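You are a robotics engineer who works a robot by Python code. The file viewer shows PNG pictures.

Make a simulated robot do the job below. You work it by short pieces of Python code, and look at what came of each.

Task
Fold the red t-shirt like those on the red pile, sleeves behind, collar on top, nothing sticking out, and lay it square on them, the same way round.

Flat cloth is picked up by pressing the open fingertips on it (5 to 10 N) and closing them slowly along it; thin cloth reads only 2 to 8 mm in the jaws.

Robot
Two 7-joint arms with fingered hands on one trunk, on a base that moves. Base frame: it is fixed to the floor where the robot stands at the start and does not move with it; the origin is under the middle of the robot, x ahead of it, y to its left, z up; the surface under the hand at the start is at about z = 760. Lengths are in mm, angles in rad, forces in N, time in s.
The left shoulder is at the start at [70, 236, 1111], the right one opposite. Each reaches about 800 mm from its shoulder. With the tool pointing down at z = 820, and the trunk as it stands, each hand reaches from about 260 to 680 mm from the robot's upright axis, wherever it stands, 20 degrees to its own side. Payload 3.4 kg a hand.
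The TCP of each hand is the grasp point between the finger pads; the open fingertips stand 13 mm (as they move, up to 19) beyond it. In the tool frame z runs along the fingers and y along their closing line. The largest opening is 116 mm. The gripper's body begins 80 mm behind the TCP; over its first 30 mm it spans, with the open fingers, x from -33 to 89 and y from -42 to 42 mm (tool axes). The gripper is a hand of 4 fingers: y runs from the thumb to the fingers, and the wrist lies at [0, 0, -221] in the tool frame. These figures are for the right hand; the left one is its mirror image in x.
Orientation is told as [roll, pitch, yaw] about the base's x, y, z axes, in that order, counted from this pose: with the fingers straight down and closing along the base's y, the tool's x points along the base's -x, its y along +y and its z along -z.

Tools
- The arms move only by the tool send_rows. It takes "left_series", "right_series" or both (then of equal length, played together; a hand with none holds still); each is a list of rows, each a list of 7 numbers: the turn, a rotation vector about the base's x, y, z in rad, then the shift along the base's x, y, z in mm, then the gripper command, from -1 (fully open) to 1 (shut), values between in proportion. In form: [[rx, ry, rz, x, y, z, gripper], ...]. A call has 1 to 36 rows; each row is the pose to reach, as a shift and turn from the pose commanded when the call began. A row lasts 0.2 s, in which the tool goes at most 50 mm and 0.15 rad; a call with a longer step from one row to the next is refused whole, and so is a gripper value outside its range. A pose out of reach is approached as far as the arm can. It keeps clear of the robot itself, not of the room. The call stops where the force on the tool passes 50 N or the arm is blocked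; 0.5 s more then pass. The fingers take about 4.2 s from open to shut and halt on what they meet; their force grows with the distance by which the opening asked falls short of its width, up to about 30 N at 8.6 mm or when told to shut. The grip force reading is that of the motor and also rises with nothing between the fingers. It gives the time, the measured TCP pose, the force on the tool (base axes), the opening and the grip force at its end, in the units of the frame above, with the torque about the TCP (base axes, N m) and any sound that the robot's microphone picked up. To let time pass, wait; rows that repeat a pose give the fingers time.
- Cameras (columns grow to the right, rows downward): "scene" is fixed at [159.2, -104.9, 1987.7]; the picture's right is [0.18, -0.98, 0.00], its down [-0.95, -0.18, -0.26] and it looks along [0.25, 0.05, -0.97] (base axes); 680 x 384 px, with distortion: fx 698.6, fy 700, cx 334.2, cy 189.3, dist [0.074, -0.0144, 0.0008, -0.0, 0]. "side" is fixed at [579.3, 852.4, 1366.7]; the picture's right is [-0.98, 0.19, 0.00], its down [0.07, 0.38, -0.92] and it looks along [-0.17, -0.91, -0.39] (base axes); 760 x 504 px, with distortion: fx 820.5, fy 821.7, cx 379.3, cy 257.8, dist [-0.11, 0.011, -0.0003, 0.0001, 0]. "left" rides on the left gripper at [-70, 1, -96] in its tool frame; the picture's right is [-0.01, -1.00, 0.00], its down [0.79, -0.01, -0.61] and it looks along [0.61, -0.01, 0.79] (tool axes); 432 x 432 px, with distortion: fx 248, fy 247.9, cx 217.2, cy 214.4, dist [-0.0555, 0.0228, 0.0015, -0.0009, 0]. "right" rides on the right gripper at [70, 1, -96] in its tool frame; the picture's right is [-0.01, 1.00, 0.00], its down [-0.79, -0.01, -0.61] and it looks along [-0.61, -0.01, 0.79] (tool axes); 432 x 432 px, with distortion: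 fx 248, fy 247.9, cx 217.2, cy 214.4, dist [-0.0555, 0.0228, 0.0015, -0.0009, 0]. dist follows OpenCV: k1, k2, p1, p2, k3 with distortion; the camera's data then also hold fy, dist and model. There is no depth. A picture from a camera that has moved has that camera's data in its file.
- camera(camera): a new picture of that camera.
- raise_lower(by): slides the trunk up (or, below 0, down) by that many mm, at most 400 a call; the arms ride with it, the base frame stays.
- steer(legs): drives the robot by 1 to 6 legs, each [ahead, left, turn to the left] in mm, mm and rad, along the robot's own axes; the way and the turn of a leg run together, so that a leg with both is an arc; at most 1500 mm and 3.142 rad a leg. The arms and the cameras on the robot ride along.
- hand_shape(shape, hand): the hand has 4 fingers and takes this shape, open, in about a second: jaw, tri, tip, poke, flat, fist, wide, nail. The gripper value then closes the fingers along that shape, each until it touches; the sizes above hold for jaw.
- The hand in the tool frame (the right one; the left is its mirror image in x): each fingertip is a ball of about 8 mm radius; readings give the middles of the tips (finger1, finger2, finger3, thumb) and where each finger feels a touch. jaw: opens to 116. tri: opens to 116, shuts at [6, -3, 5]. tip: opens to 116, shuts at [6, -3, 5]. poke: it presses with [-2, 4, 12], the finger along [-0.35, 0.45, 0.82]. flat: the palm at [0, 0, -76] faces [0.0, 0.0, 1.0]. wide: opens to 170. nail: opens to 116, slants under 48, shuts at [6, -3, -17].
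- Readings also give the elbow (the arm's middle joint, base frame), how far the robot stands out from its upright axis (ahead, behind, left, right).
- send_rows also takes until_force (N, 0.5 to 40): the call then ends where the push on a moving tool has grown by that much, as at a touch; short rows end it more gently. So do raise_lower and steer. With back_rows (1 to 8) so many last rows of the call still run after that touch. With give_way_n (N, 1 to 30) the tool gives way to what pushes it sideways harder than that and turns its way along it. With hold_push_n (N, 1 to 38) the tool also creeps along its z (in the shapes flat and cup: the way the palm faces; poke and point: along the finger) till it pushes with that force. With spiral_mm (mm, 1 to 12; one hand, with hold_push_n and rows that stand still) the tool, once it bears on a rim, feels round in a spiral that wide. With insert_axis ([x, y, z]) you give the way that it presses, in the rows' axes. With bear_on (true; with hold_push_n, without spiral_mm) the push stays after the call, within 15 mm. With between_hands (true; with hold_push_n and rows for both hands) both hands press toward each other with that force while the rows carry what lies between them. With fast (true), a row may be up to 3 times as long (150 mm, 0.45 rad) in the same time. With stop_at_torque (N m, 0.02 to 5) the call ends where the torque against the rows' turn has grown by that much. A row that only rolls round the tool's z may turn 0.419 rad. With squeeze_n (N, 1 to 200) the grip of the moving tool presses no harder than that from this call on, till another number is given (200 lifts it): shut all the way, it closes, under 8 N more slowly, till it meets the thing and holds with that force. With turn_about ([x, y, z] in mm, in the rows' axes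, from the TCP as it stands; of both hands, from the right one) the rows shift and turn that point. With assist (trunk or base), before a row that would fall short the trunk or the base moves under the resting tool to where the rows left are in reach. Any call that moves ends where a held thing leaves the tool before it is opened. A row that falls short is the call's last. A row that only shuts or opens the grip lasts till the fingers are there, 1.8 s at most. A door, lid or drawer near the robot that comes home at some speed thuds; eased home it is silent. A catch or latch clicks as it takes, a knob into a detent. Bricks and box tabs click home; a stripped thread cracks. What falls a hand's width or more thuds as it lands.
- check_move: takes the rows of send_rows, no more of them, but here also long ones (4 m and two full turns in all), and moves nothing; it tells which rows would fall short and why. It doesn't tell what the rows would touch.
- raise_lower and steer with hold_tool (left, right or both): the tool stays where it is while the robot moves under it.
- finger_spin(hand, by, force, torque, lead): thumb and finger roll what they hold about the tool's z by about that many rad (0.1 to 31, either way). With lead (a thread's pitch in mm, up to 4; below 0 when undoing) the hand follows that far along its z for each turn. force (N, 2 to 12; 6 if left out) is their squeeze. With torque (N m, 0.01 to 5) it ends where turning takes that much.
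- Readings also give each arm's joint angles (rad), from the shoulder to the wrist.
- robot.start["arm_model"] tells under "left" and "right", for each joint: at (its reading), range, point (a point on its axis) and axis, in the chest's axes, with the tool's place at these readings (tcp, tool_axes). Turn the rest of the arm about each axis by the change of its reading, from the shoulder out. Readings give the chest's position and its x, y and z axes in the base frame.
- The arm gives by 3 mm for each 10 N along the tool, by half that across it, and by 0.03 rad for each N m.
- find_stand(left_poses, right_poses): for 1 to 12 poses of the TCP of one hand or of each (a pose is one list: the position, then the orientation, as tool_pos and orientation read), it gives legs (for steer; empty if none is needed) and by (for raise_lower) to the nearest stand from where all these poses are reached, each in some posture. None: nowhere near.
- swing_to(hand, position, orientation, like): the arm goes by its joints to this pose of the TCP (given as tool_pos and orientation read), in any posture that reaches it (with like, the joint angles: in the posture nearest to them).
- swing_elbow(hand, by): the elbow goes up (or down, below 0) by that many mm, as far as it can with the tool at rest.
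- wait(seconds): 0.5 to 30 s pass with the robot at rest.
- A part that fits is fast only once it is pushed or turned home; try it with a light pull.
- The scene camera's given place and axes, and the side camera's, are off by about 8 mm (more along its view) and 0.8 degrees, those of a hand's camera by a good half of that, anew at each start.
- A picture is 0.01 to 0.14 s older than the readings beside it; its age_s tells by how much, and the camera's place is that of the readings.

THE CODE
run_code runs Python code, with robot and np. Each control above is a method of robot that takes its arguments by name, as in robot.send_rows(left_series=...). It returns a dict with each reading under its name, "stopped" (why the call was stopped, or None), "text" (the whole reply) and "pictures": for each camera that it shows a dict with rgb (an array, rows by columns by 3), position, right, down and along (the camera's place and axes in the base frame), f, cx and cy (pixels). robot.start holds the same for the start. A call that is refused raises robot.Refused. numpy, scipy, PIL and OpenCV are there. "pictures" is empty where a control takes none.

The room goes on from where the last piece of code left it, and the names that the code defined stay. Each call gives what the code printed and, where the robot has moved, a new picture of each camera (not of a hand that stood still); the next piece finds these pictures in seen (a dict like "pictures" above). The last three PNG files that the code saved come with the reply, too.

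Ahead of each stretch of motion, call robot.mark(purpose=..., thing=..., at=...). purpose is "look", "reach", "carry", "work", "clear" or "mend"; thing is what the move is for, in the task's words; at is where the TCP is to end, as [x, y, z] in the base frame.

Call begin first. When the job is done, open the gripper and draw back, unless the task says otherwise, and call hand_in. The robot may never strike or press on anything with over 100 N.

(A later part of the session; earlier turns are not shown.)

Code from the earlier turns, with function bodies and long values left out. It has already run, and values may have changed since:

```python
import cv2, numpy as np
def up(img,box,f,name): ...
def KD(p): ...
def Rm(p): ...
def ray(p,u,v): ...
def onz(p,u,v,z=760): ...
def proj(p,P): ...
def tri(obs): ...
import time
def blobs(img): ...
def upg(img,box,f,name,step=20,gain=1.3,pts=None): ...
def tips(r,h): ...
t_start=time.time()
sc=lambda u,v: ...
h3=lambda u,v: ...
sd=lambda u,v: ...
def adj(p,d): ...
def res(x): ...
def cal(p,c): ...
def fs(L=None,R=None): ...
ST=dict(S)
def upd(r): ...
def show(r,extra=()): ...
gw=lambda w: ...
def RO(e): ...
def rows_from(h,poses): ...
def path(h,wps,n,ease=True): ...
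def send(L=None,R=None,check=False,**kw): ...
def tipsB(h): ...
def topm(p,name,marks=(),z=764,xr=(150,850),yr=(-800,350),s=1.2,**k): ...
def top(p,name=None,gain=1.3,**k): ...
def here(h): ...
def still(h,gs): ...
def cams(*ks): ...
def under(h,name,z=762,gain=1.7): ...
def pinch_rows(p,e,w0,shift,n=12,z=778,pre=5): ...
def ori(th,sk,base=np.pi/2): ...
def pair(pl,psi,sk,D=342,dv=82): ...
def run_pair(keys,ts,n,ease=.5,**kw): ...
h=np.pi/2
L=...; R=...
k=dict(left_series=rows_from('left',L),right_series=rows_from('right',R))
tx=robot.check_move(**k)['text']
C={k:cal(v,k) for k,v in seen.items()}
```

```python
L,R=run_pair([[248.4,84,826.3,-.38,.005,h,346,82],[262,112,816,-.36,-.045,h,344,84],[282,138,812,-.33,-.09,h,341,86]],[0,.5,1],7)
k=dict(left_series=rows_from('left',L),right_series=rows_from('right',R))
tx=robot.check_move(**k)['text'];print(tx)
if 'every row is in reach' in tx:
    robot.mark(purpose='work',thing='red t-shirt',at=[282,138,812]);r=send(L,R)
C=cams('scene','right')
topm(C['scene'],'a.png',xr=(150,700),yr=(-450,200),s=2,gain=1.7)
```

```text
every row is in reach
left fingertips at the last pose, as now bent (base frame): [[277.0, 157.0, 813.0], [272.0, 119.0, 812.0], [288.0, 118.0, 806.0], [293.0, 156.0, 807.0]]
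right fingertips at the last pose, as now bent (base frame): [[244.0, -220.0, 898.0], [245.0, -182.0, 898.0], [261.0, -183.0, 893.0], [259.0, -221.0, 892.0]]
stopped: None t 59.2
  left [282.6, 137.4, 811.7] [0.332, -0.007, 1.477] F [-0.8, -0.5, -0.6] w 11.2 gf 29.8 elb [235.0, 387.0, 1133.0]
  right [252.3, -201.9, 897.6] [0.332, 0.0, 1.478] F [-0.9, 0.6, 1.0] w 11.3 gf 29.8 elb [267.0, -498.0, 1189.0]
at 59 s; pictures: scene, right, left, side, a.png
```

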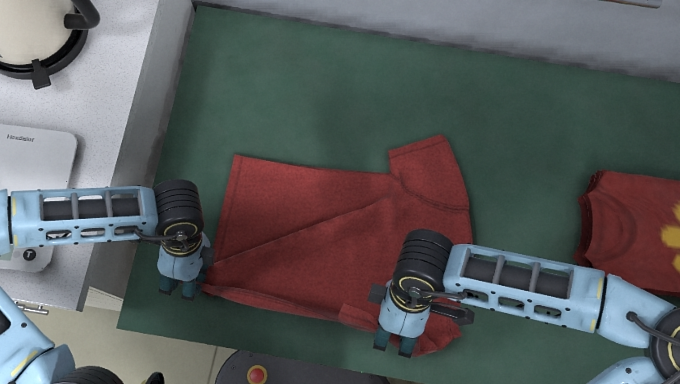

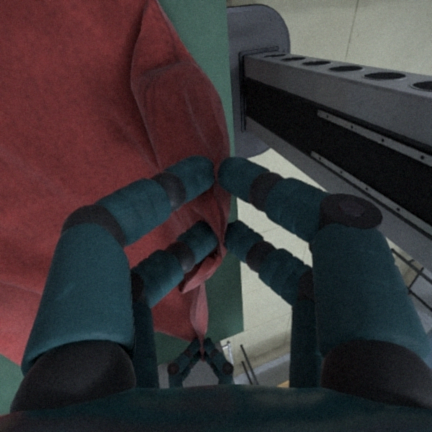

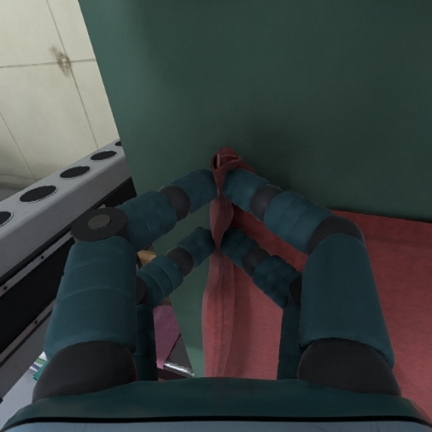

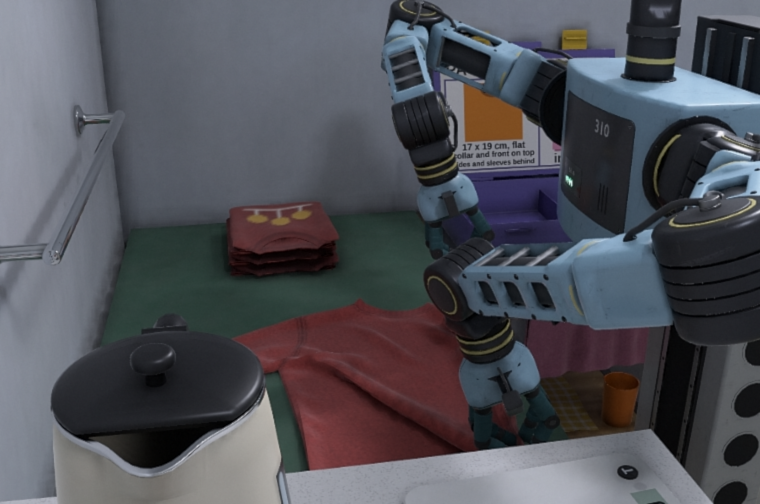

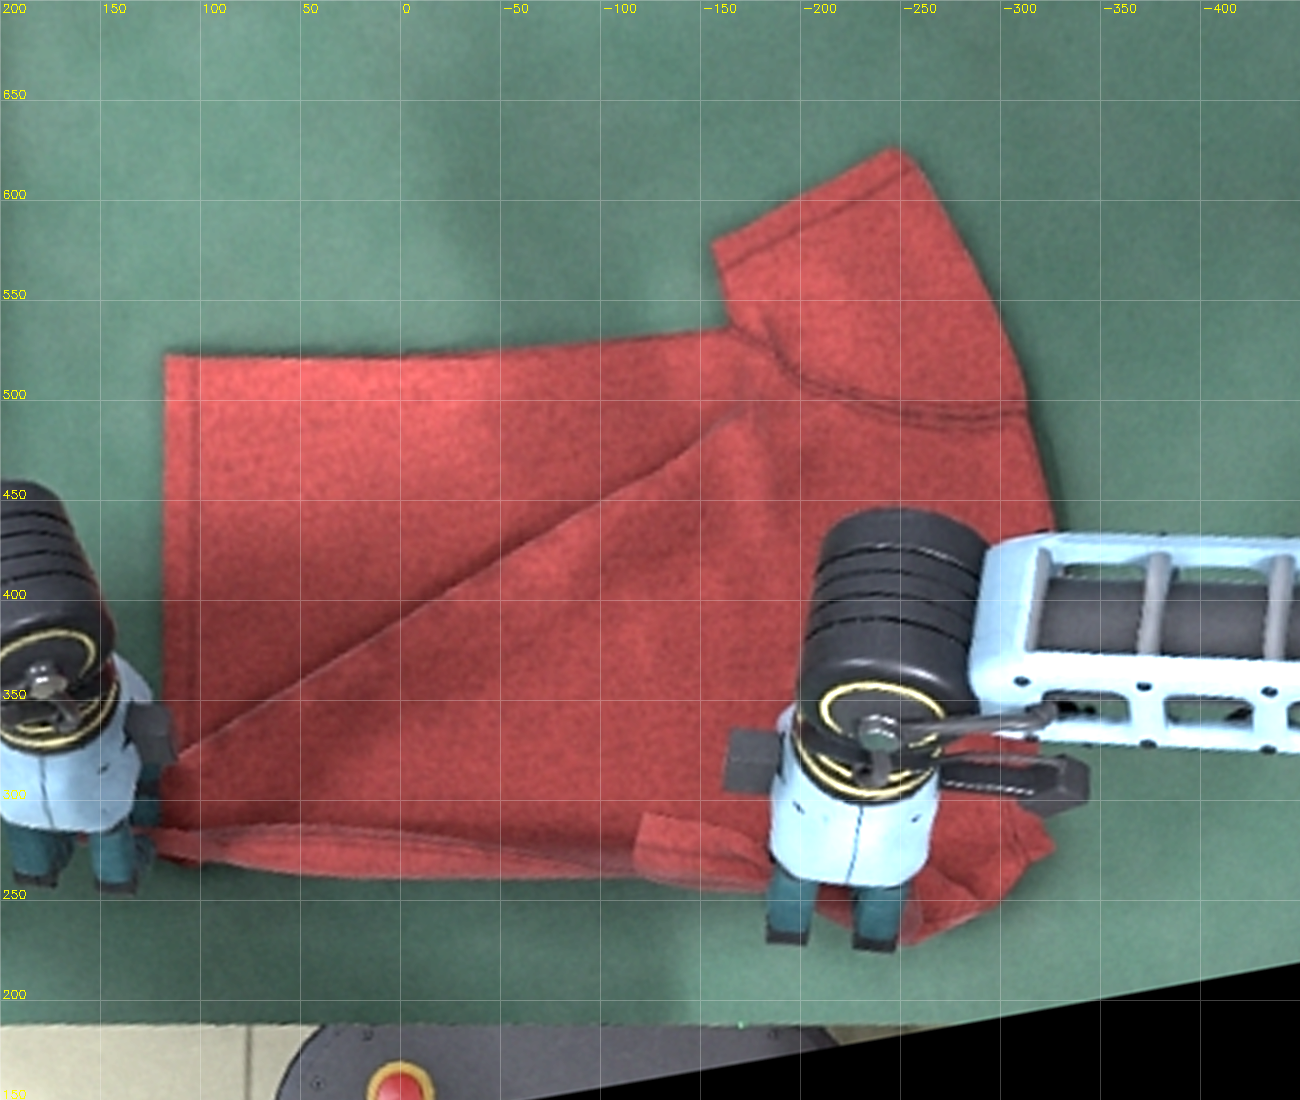

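```python
sk=-0.12
L=path('left',[(.4,[298,139,810],ori(-.35,sk),1),(.75,[316,139,798],ori(-.38,sk),1),(1,[326,138,786],ori(-.4,sk),1)],11)
R=path('right',[(.4,[312,-202,882],ori(-.35,sk),1),(.75,[358,-205,832],ori(-.38,sk),1),(1,[376,-207,789],ori(-.4,sk),1)],11)
k=dict(left_series=rows_from('left',L),right_series=rows_from('right',R))
tx=robot.check_move(**k)['text'];print(tx)
if 'every row is in reach' in tx:
    robot.mark(purpose='work',thing='red t-shirt',at=[376,-207,789]);r=send(L,R)
C=cams('scene','right','left')
topm(C['scene'],'a.png',xr=(150,700),yr=(-450,200),s=2,gain=1.7)
```

```text
every row is in reach
left fingertips at the last pose, as now bent (base frame): [[321.0, 158.0, 787.0], [315.0, 120.0, 787.0], [331.0, 118.0, 780.0], [336.0, 156.0, 781.0]]
right fingertips at the last pose, as now bent (base frame): [[367.0, -225.0, 789.0], [371.0, -187.0, 790.0], [385.0, -189.0, 784.0], [381.0, -227.0, 782.0]]
stopped: None t 62.0
  left [325.5, 138.1, 786.5] [0.396, 0.007, 1.454] F [-0.4, 0.6, 0.2] w 11.2 gf 30.5 elb [265.0, 364.0, 1123.0]
  right [375.5, -206.5, 788.4] [0.394, -0.002, 1.454] F [-1.5, 0.9, 1.7] w 11.3 gf 30.0 elb [316.0, -452.0, 1127.0]
at 62 s; pictures: scene, right, left, side, a.png
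```

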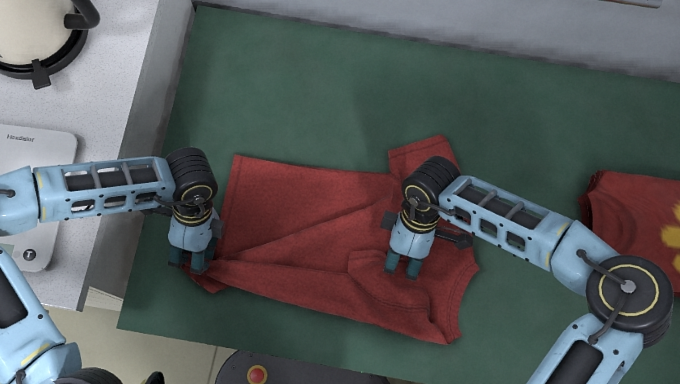

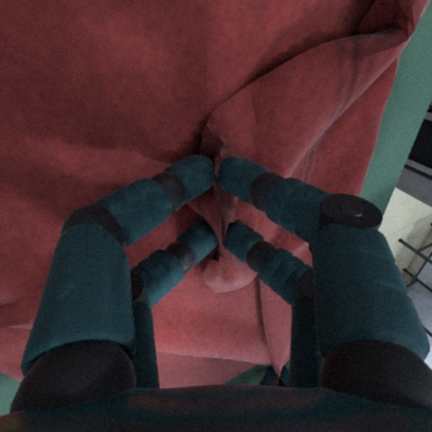

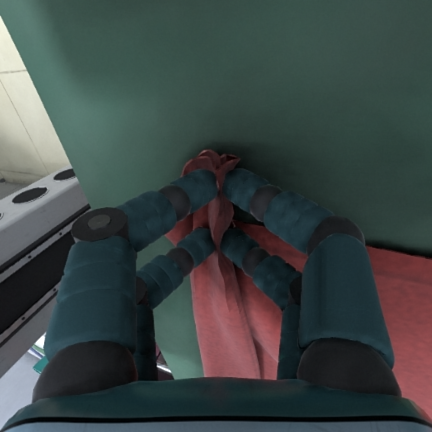

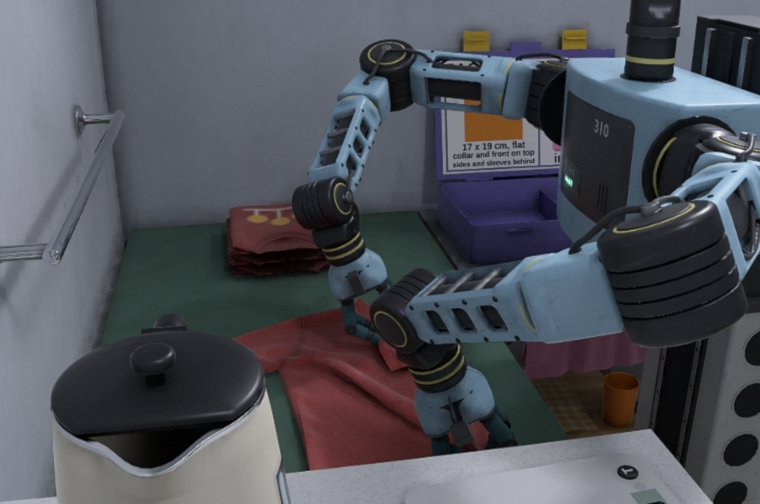

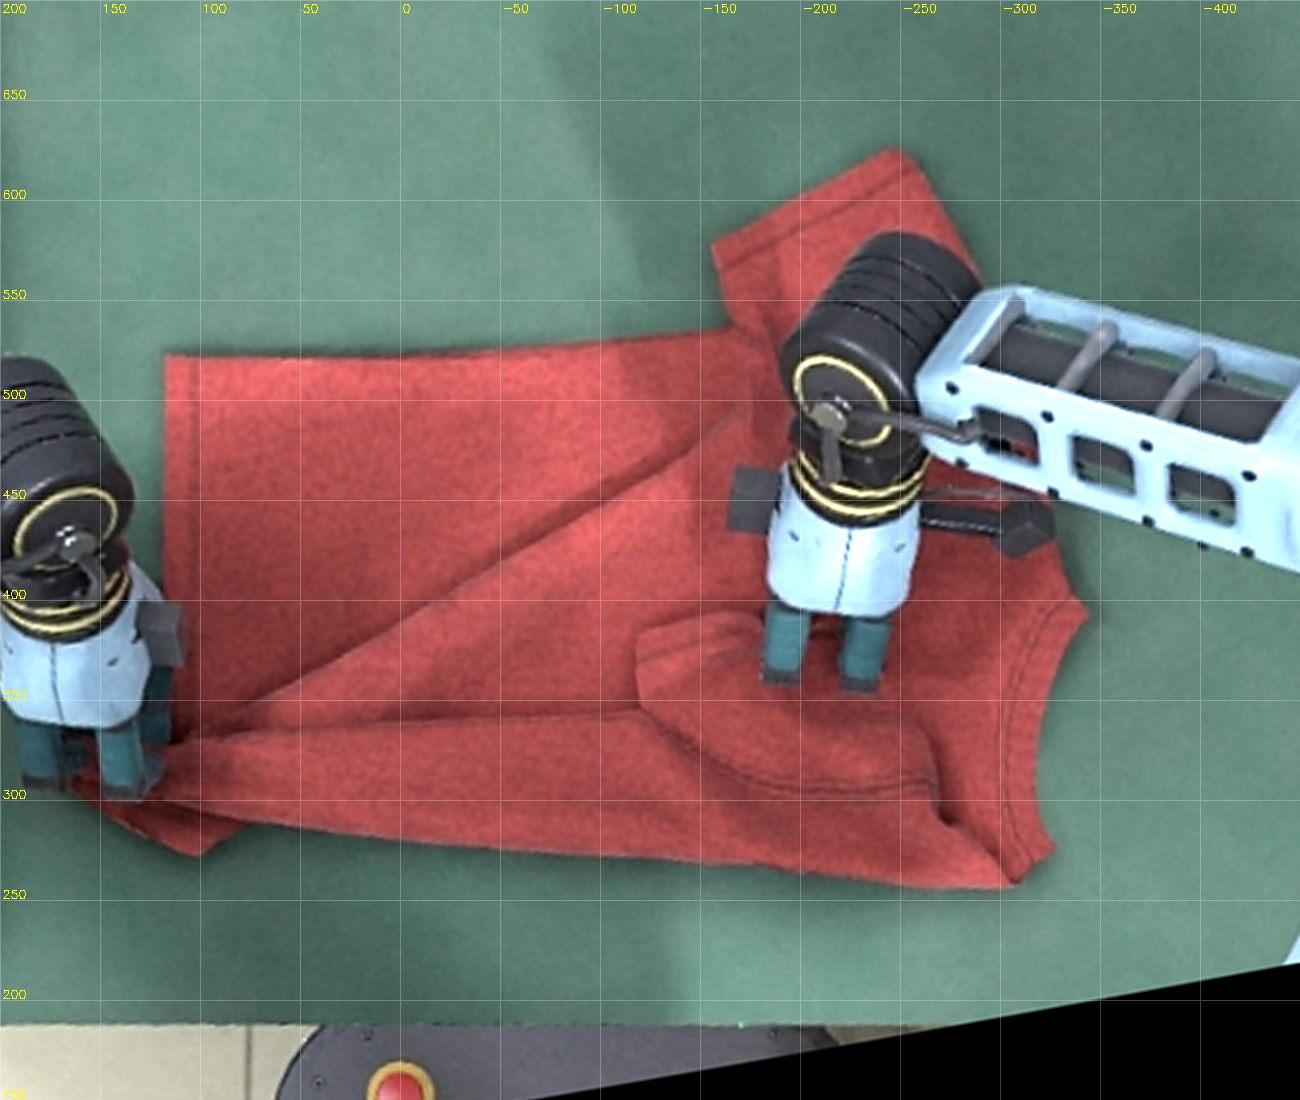

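```python
L=path('left',[(.45,[298,132,800],ori(-.4,sk),1),(.55,[298,132,800],ori(-.4,sk),1),(1,[328,130,787],ori(-.4,sk),1)],20)
R=path('right',[(.2,[325,-208,850],ori(-.4,sk),1),(.38,[255,-210,868],ori(-.45,sk),1),(.5,[226,-212,856],ori(-.5,sk),1),(.62,[255,-214,864],ori(-.45,sk),1),(.82,[322,-217,838],ori(-.4,sk),1),(1,[358,-218,790],ori(-.4,sk),1)],20)
k=dict(left_series=rows_from('left',L),right_series=rows_from('right',R))
tx=robot.check_move(**k)['text'];print(tx)
if 'every row is in reach' in tx:
    robot.mark(purpose='mend',thing='red t-shirt',at=[358,-218,790]);r=send(L,R)
C=cams('scene','right','left')
topm(C['scene'],'a.png',xr=(150,700),yr=(-450,200),s=2,gain=1.7)
```

```text
every row is in reach
left fingertips at the last pose, as now bent (base frame): [[323.0, 150.0, 788.0], [317.0, 112.0, 787.0], [333.0, 110.0, 781.0], [339.0, 148.0, 781.0]]
right fingertips at the last pose, as now bent (base frame): [[349.0, -236.0, 791.0], [353.0, -199.0, 791.0], [368.0, -200.0, 785.0], [364.0, -238.0, 784.0]]
stopped: None t 66.5
  left [327.9, 130.0, 786.9] [0.407, -0.003, 1.449] F [-0.7, -0.1, -0.9] w 11.2 gf 30.2 elb [273.0, 357.0, 1121.0]
  right [357.6, -218.5, 790.4] [0.407, 0.002, 1.45] F [-1.2, 0.6, 1.5] w 11.3 gf 29.8 elb [307.0, -466.0, 1131.0]
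at 67 s; pictures: scene, right, left, side, a.png
```

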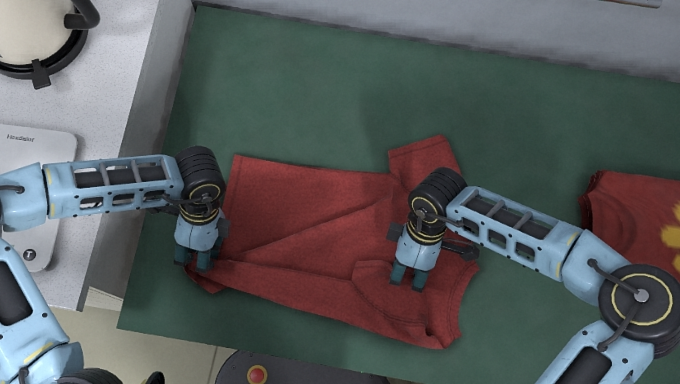

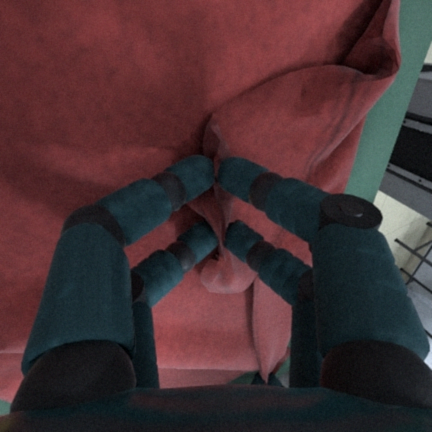

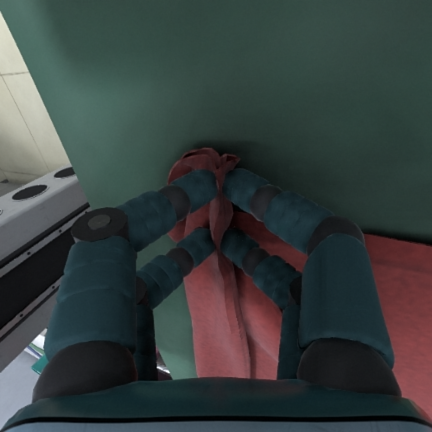

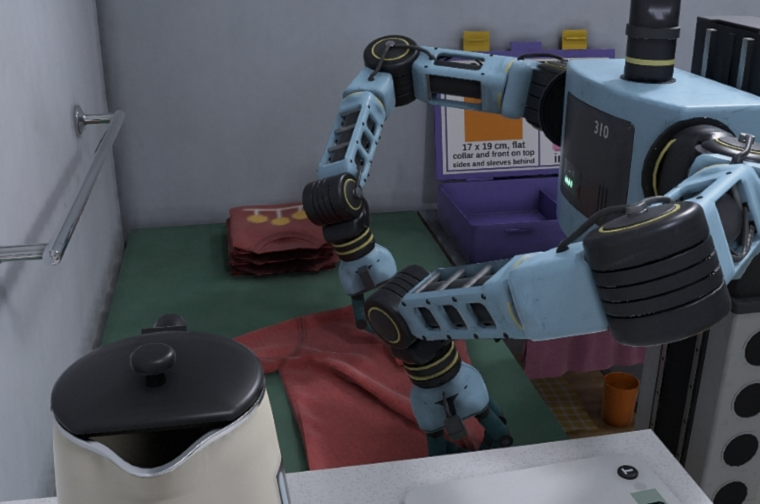

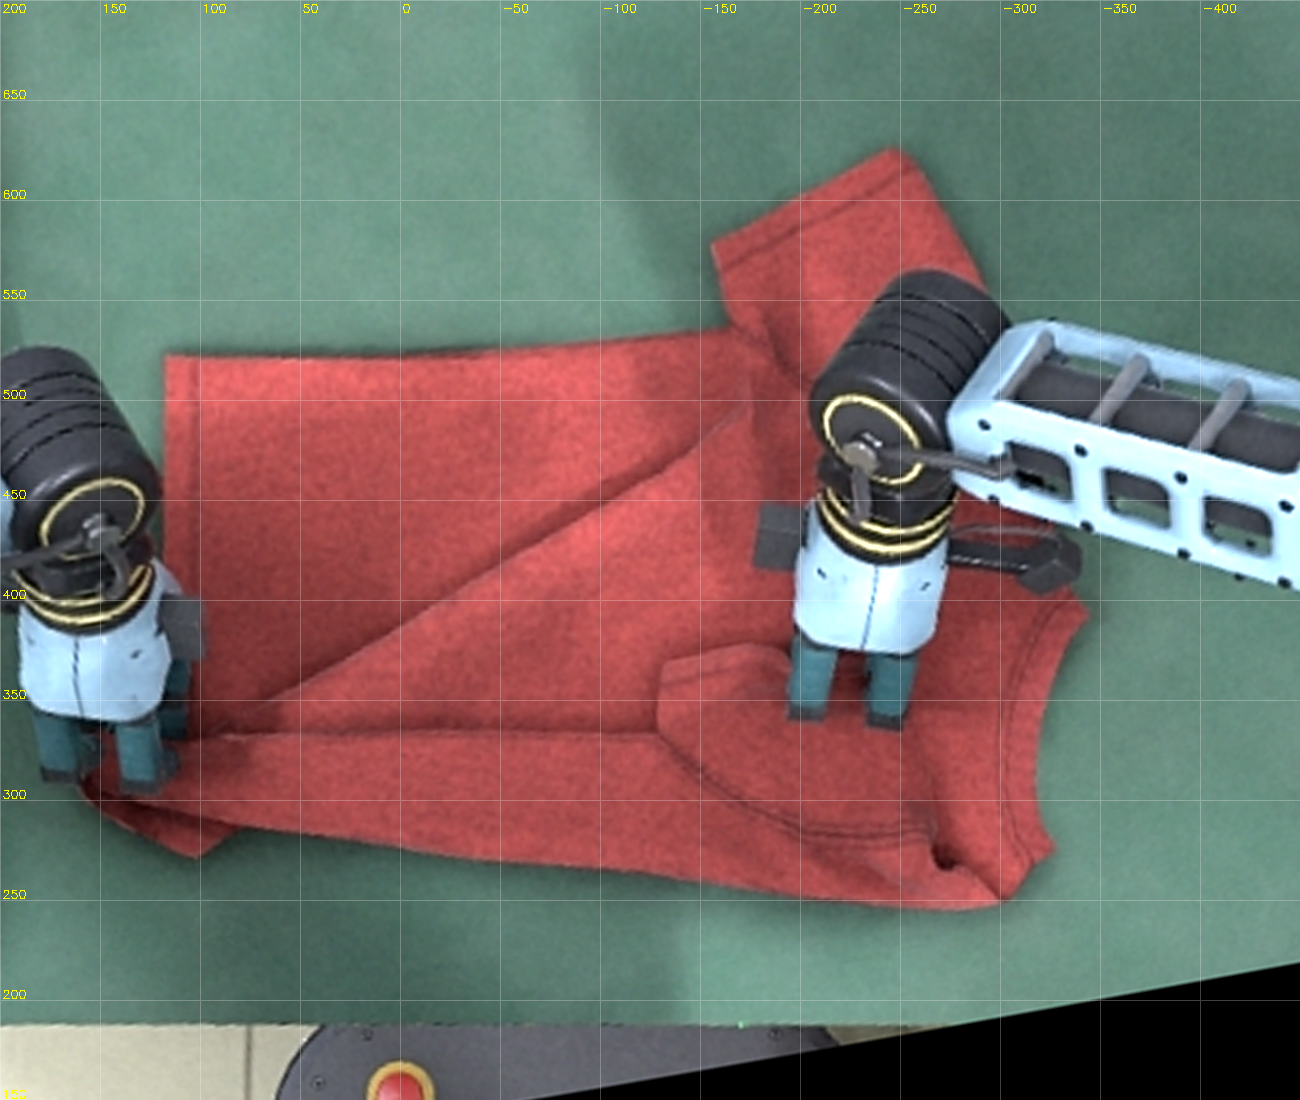

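```python
robot.mark(purpose='clear',thing='red t-shirt',at=[362,-218,830])
r=send(still('left',[gw(34)]),still('right',[gw(34)]))
robot.mark(purpose='reach',thing='red t-shirt',at=[591,-236,797])
pL=np.array([506.,86.]);pR=np.array([591.,-236.])
L=path('left',[(.25,[340,129,828],ori(-.35,sk),gw(40)),(.65,[440,105,832],ori(-.12,-.04),gw(44)),(1,[*pL,797],ori(0,0),gw(44))],13)
R=path('right',[(.25,[372,-219,834],ori(-.35,sk),gw(40)),(.65,[505,-229,836],ori(-.12,sk),gw(48)),(1,[*pR,797],ori(0,sk),gw(48))],13)
r=send(L,R)
C=cams('scene')
topm(C['scene'],'a.png',xr=(150,700),yr=(-450,200),s=2,gain=1.7)
under('left','b.png');under('right','c.png',gain=2.2)
```

```text
stopped: None t 67.7
  left [327.8, 130.0, 786.8] [0.407, -0.005, 1.449] F [-0.1, 0.4, -0.9] w 34.2 gf 0.0 elb [273.0, 357.0, 1121.0]
  right [357.6, -218.7, 790.4] [0.405, 0.002, 1.449] F [-1.4, 0.5, 1.6] w 33.2 gf 0.0 elb [307.0, -466.0, 1131.0]
stopped: None t 70.9
  left [505.9, 86.2, 796.6] [-0.004, 0.0, 1.571] F [-0.4, 0.4, 0.1] w 42.6 gf 0.0 elb [316.0, 302.0, 1127.0]
  right [591.6, -236.0, 797.2] [0.002, -0.002, 1.45] F [-0.7, -0.1, 0.2] w 46.8 gf 0.1 elb [344.0, -390.0, 1119.0]
at 71 s; pictures: scene, right, left, side, a.png, b.png, c.png
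```

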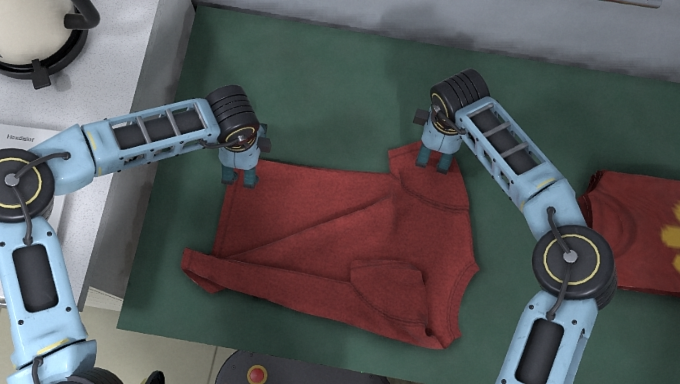

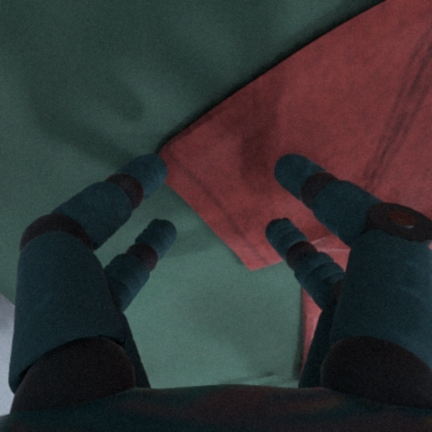

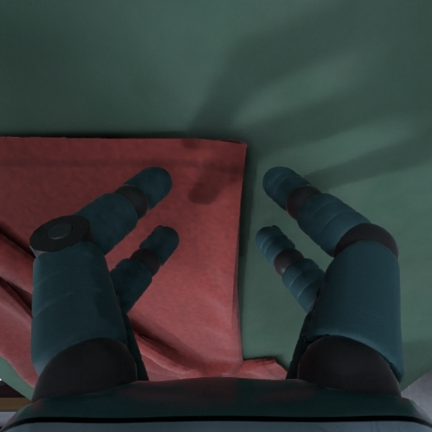

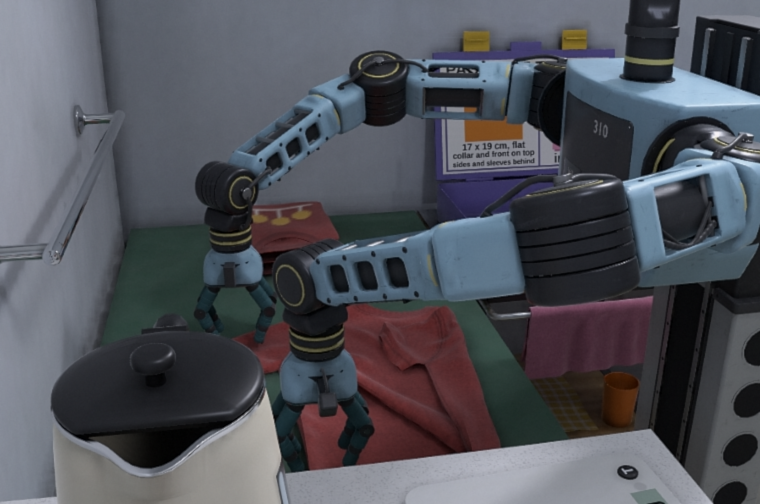

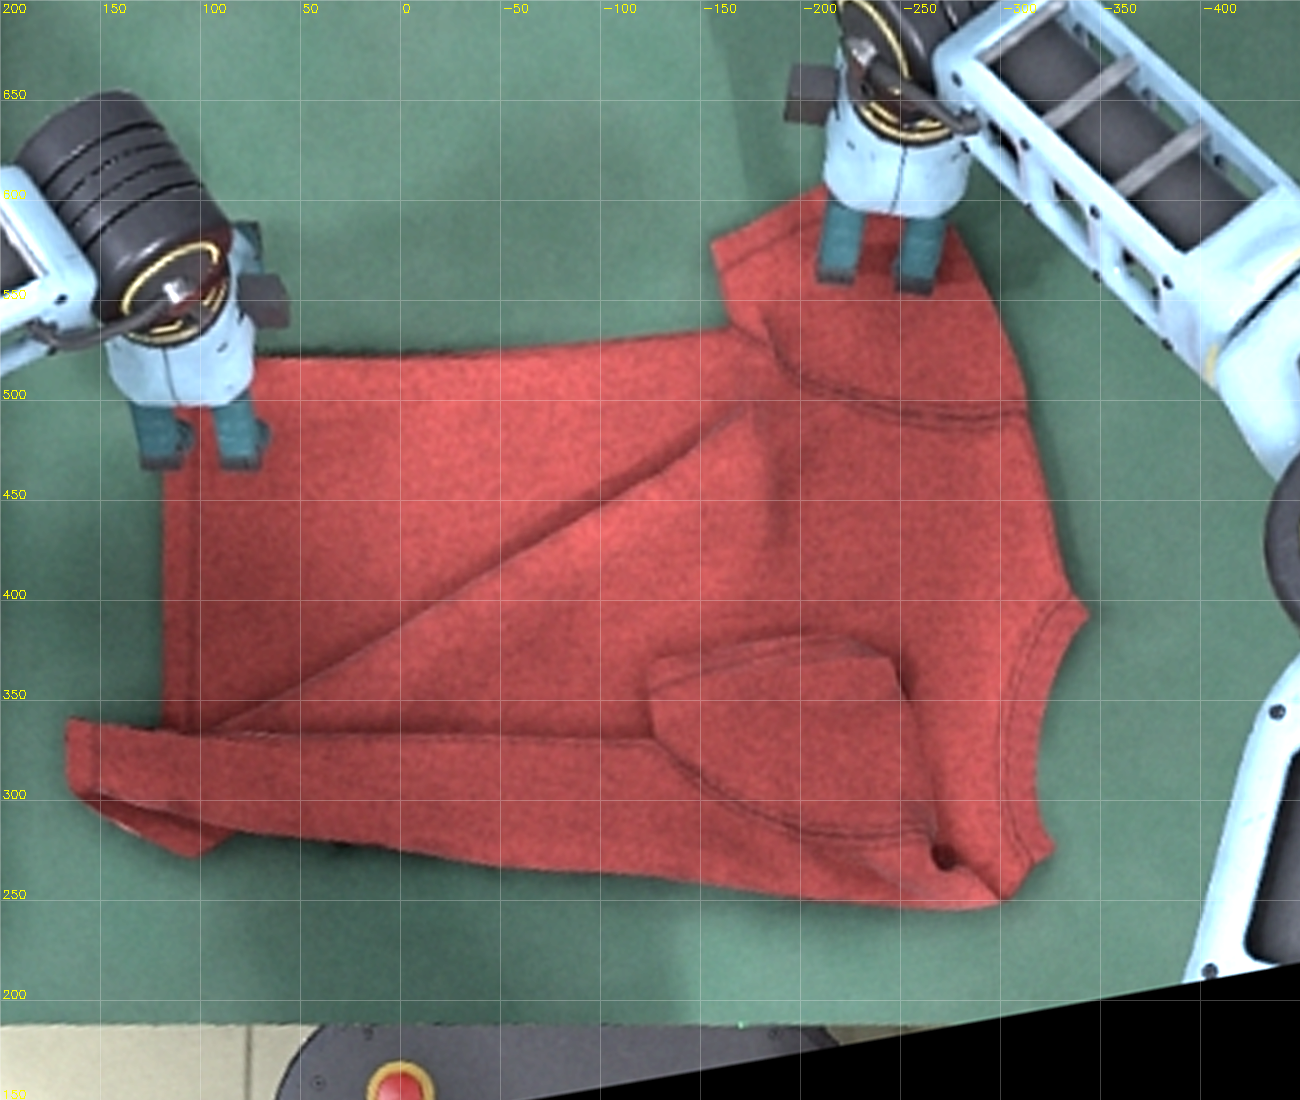

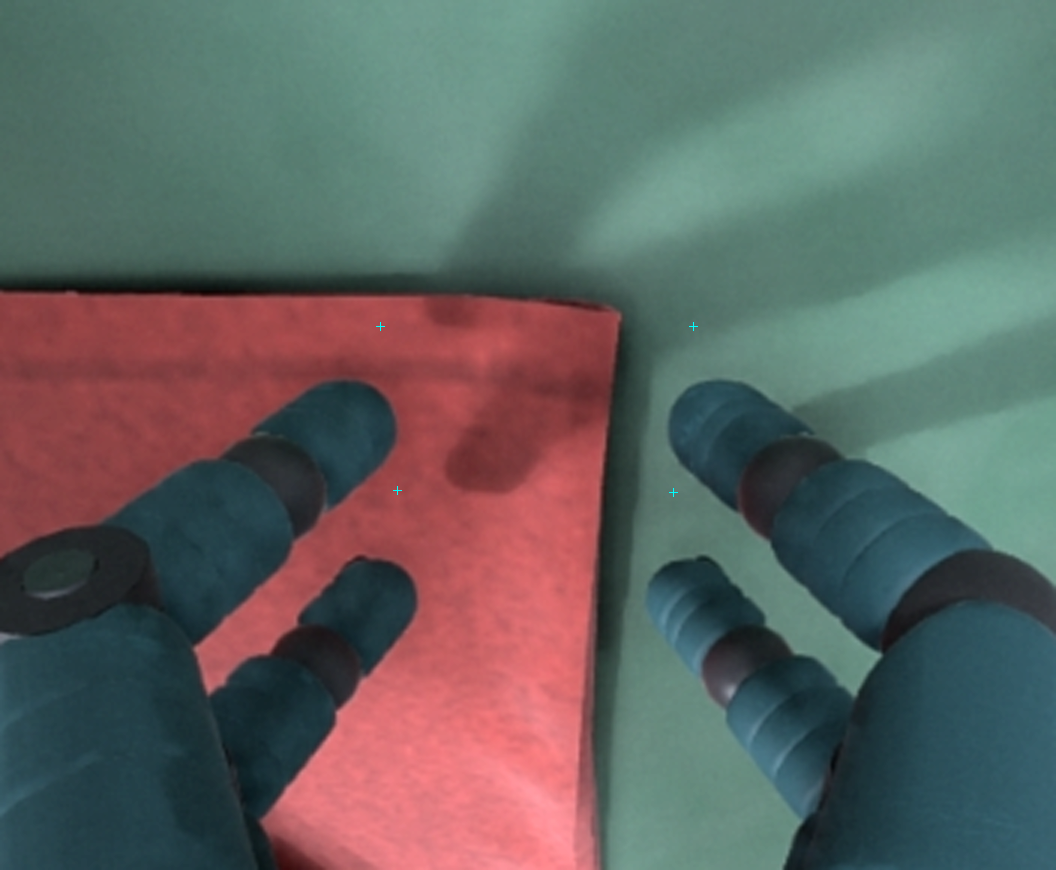

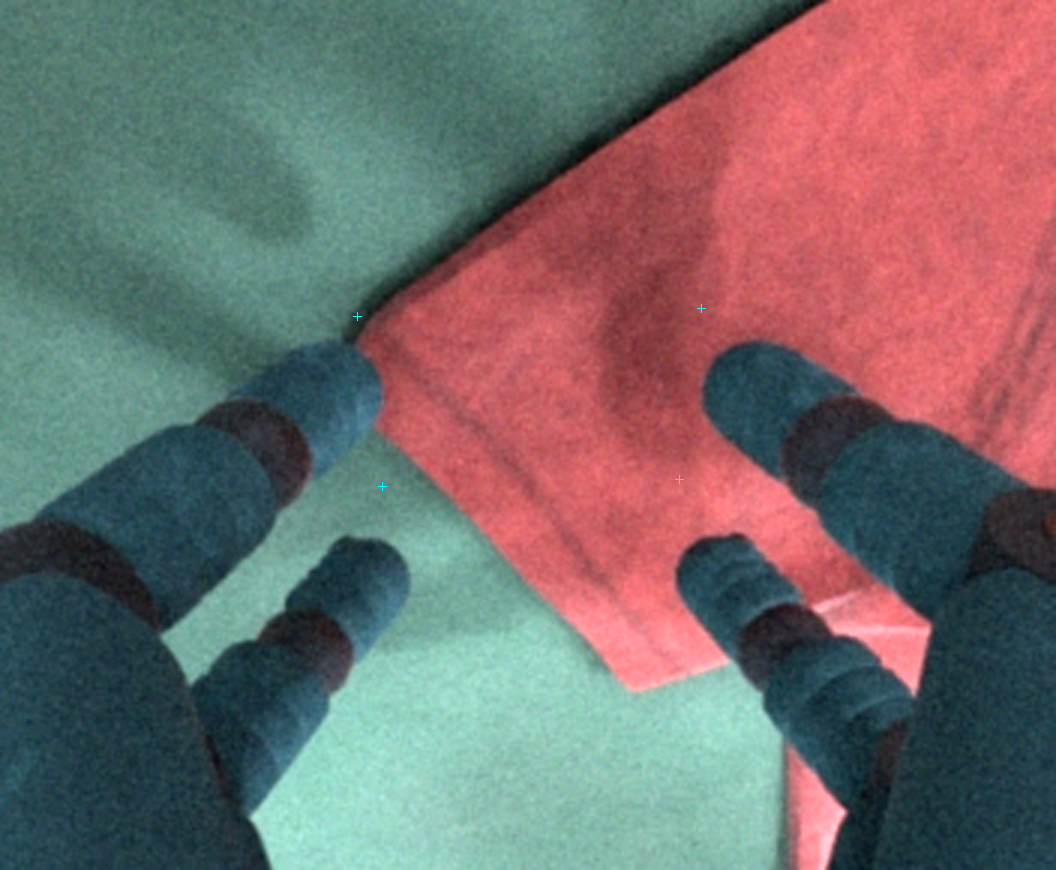

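```python
pL=np.array([506.,81.]);pR=np.array([595.,-240.])
bb=np.array([np.cos(sk),np.sin(sk)])
L=path('left',[(1,[*pL,778],ori(0,0),gw(44))],3);R=path('right',[(1,[*pR,778],ori(0,sk),gw(48))],3)
r=send(L,R)
r=send(pinch_rows(pL,ori(0,0),44,[-11,0],z=ST['left_tool_pos'][2]),pinch_rows(pR,ori(0,sk),48,-10*bb,z=ST['right_tool_pos'][2]),hold_push_n=6)
c=cams('left','right')
upg(c['left']['rgb'],(100,100,340,300),4,'a.png',gain=1.8);upg(c['right']['rgb'],(100,100,340,300),4,'b.png',gain=2.2)
print(time.time()-t_start)
```

```text
stopped: None t 72.1
  left [506.1, 80.7, 778.2] [-0.004, 0.0, 1.571] F [0.3, 0.2, 0.4] w 42.6 gf 0.2 elb [320.0, 295.0, 1119.0]
  right [595.0, -239.2, 777.8] [-0.004, 0.002, 1.45] F [-0.3, 0.4, 0.4] w 46.8 gf 0.0 elb [345.0, -385.0, 1107.0]
stopped: None t 79.0
  left [496.2, 80.7, 772.1] [0.004, 0.002, 1.571] F [3.5, 1.2, 6.2] w 10.2 gf 30.2 elb [318.0, 299.0, 1116.0]
  right [586.8, -239.4, 772.9] [-0.007, 0.0, 1.45] F [2.7, -0.9, 5.7] w 9.0 gf 29.9 elb [343.0, -392.0, 1108.0]
1918.9629230499268
at 79 s; pictures: scene, right, left, side, a.png, b.png
```

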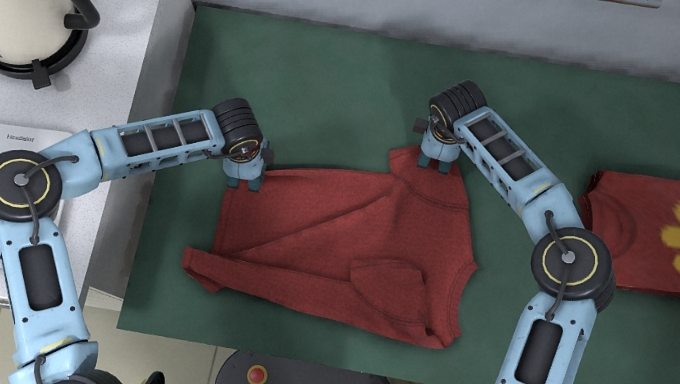

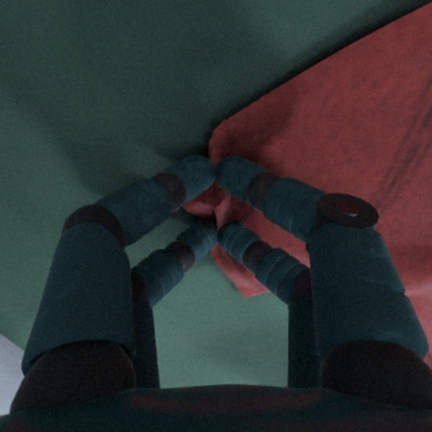

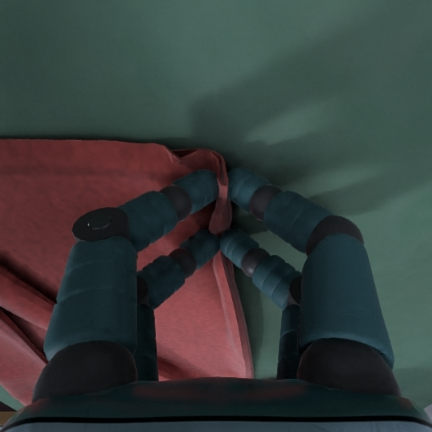

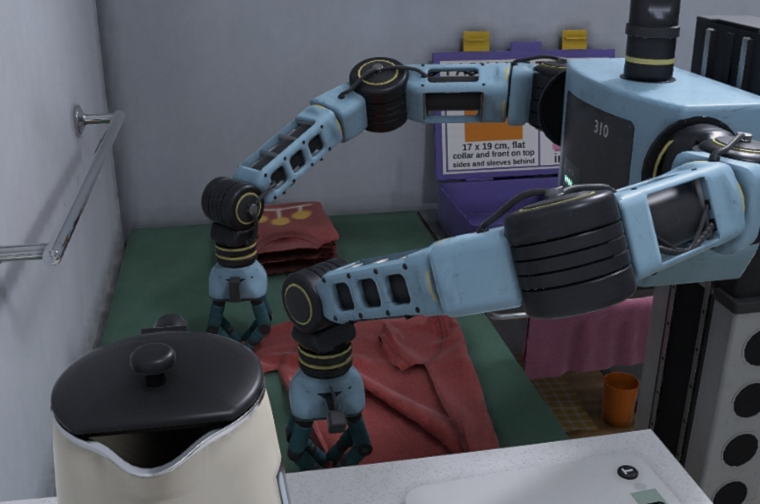

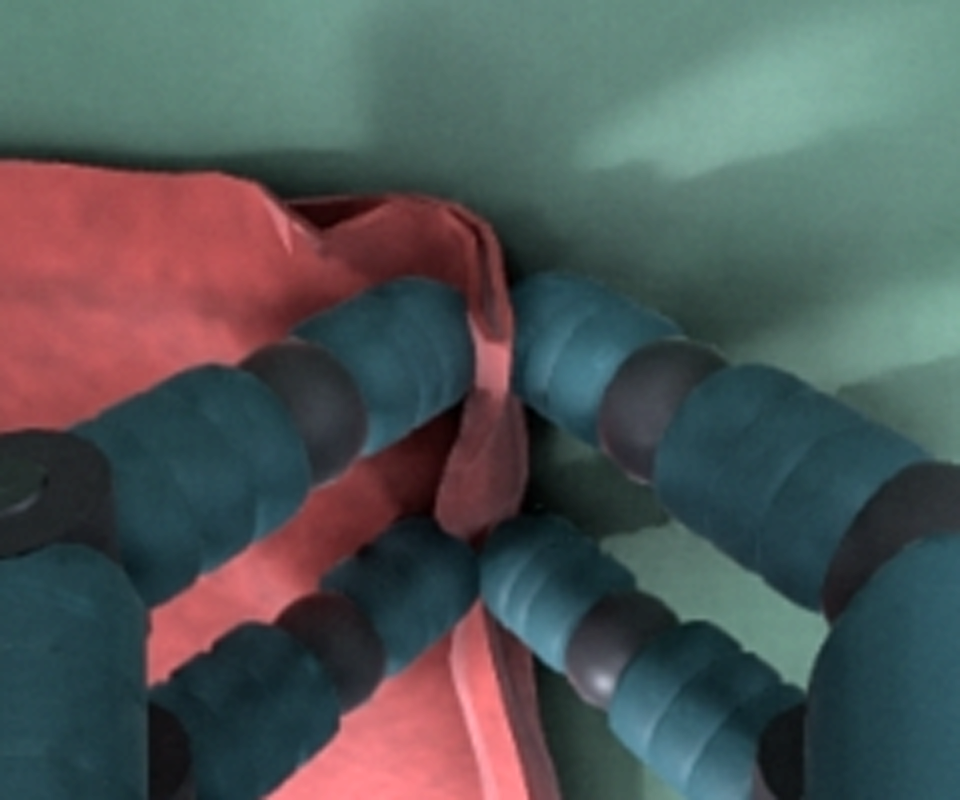

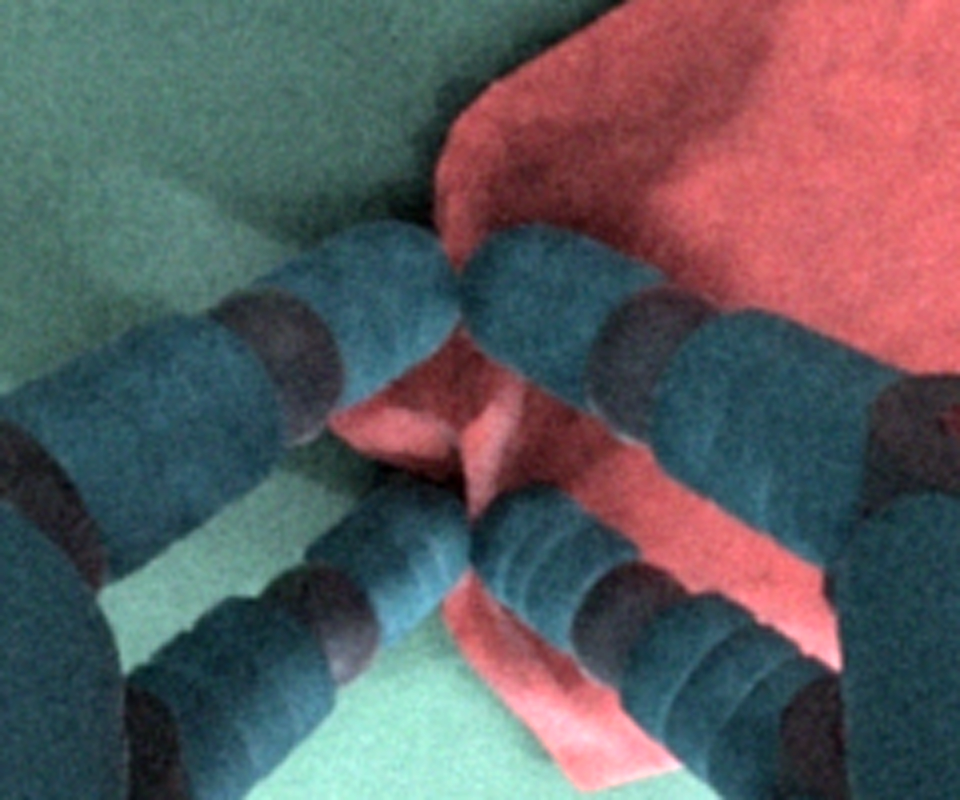

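```python
robot.mark(purpose='work',thing='red t-shirt',at=[556,113,786])
L=path('left',[(.3,[503,84,786],ori(0,-.02),1),(1,[556,113,786],ori(0,-.13),1)],9)
R=path('right',[(.3,[586,-240,788],ori(0,sk),1),(1,[588,-243,790],ori(0,sk),1)],9)
r=send(L,R)
c=cams('left','right','scene')
topm(c['scene'],'a.png',xr=(150,700),yr=(-450,200),s=2,gain=1.7)
upg(c['left']['rgb'],(100,100,340,300),4,'b.png',gain=1.8);upg(c['right']['rgb'],(100,100,340,300),4,'c.png',gain=2.2)
```

```text
stopped: None t 81.3
  left [554.8, 112.5, 783.8] [-0.005, 0.0, 1.44] F [-0.6, -0.7, -0.3] w 10.2 gf 29.5 elb [324.0, 289.0, 1111.0]
  right [586.2, -243.0, 787.4] [0.002, 0.004, 1.45] F [-0.4, 0.6, 0.2] w 9.0 gf 30.0 elb [342.0, -396.0, 1115.0]
at 81 s; pictures: scene, right, left, side, a.png, b.png, c.png
```

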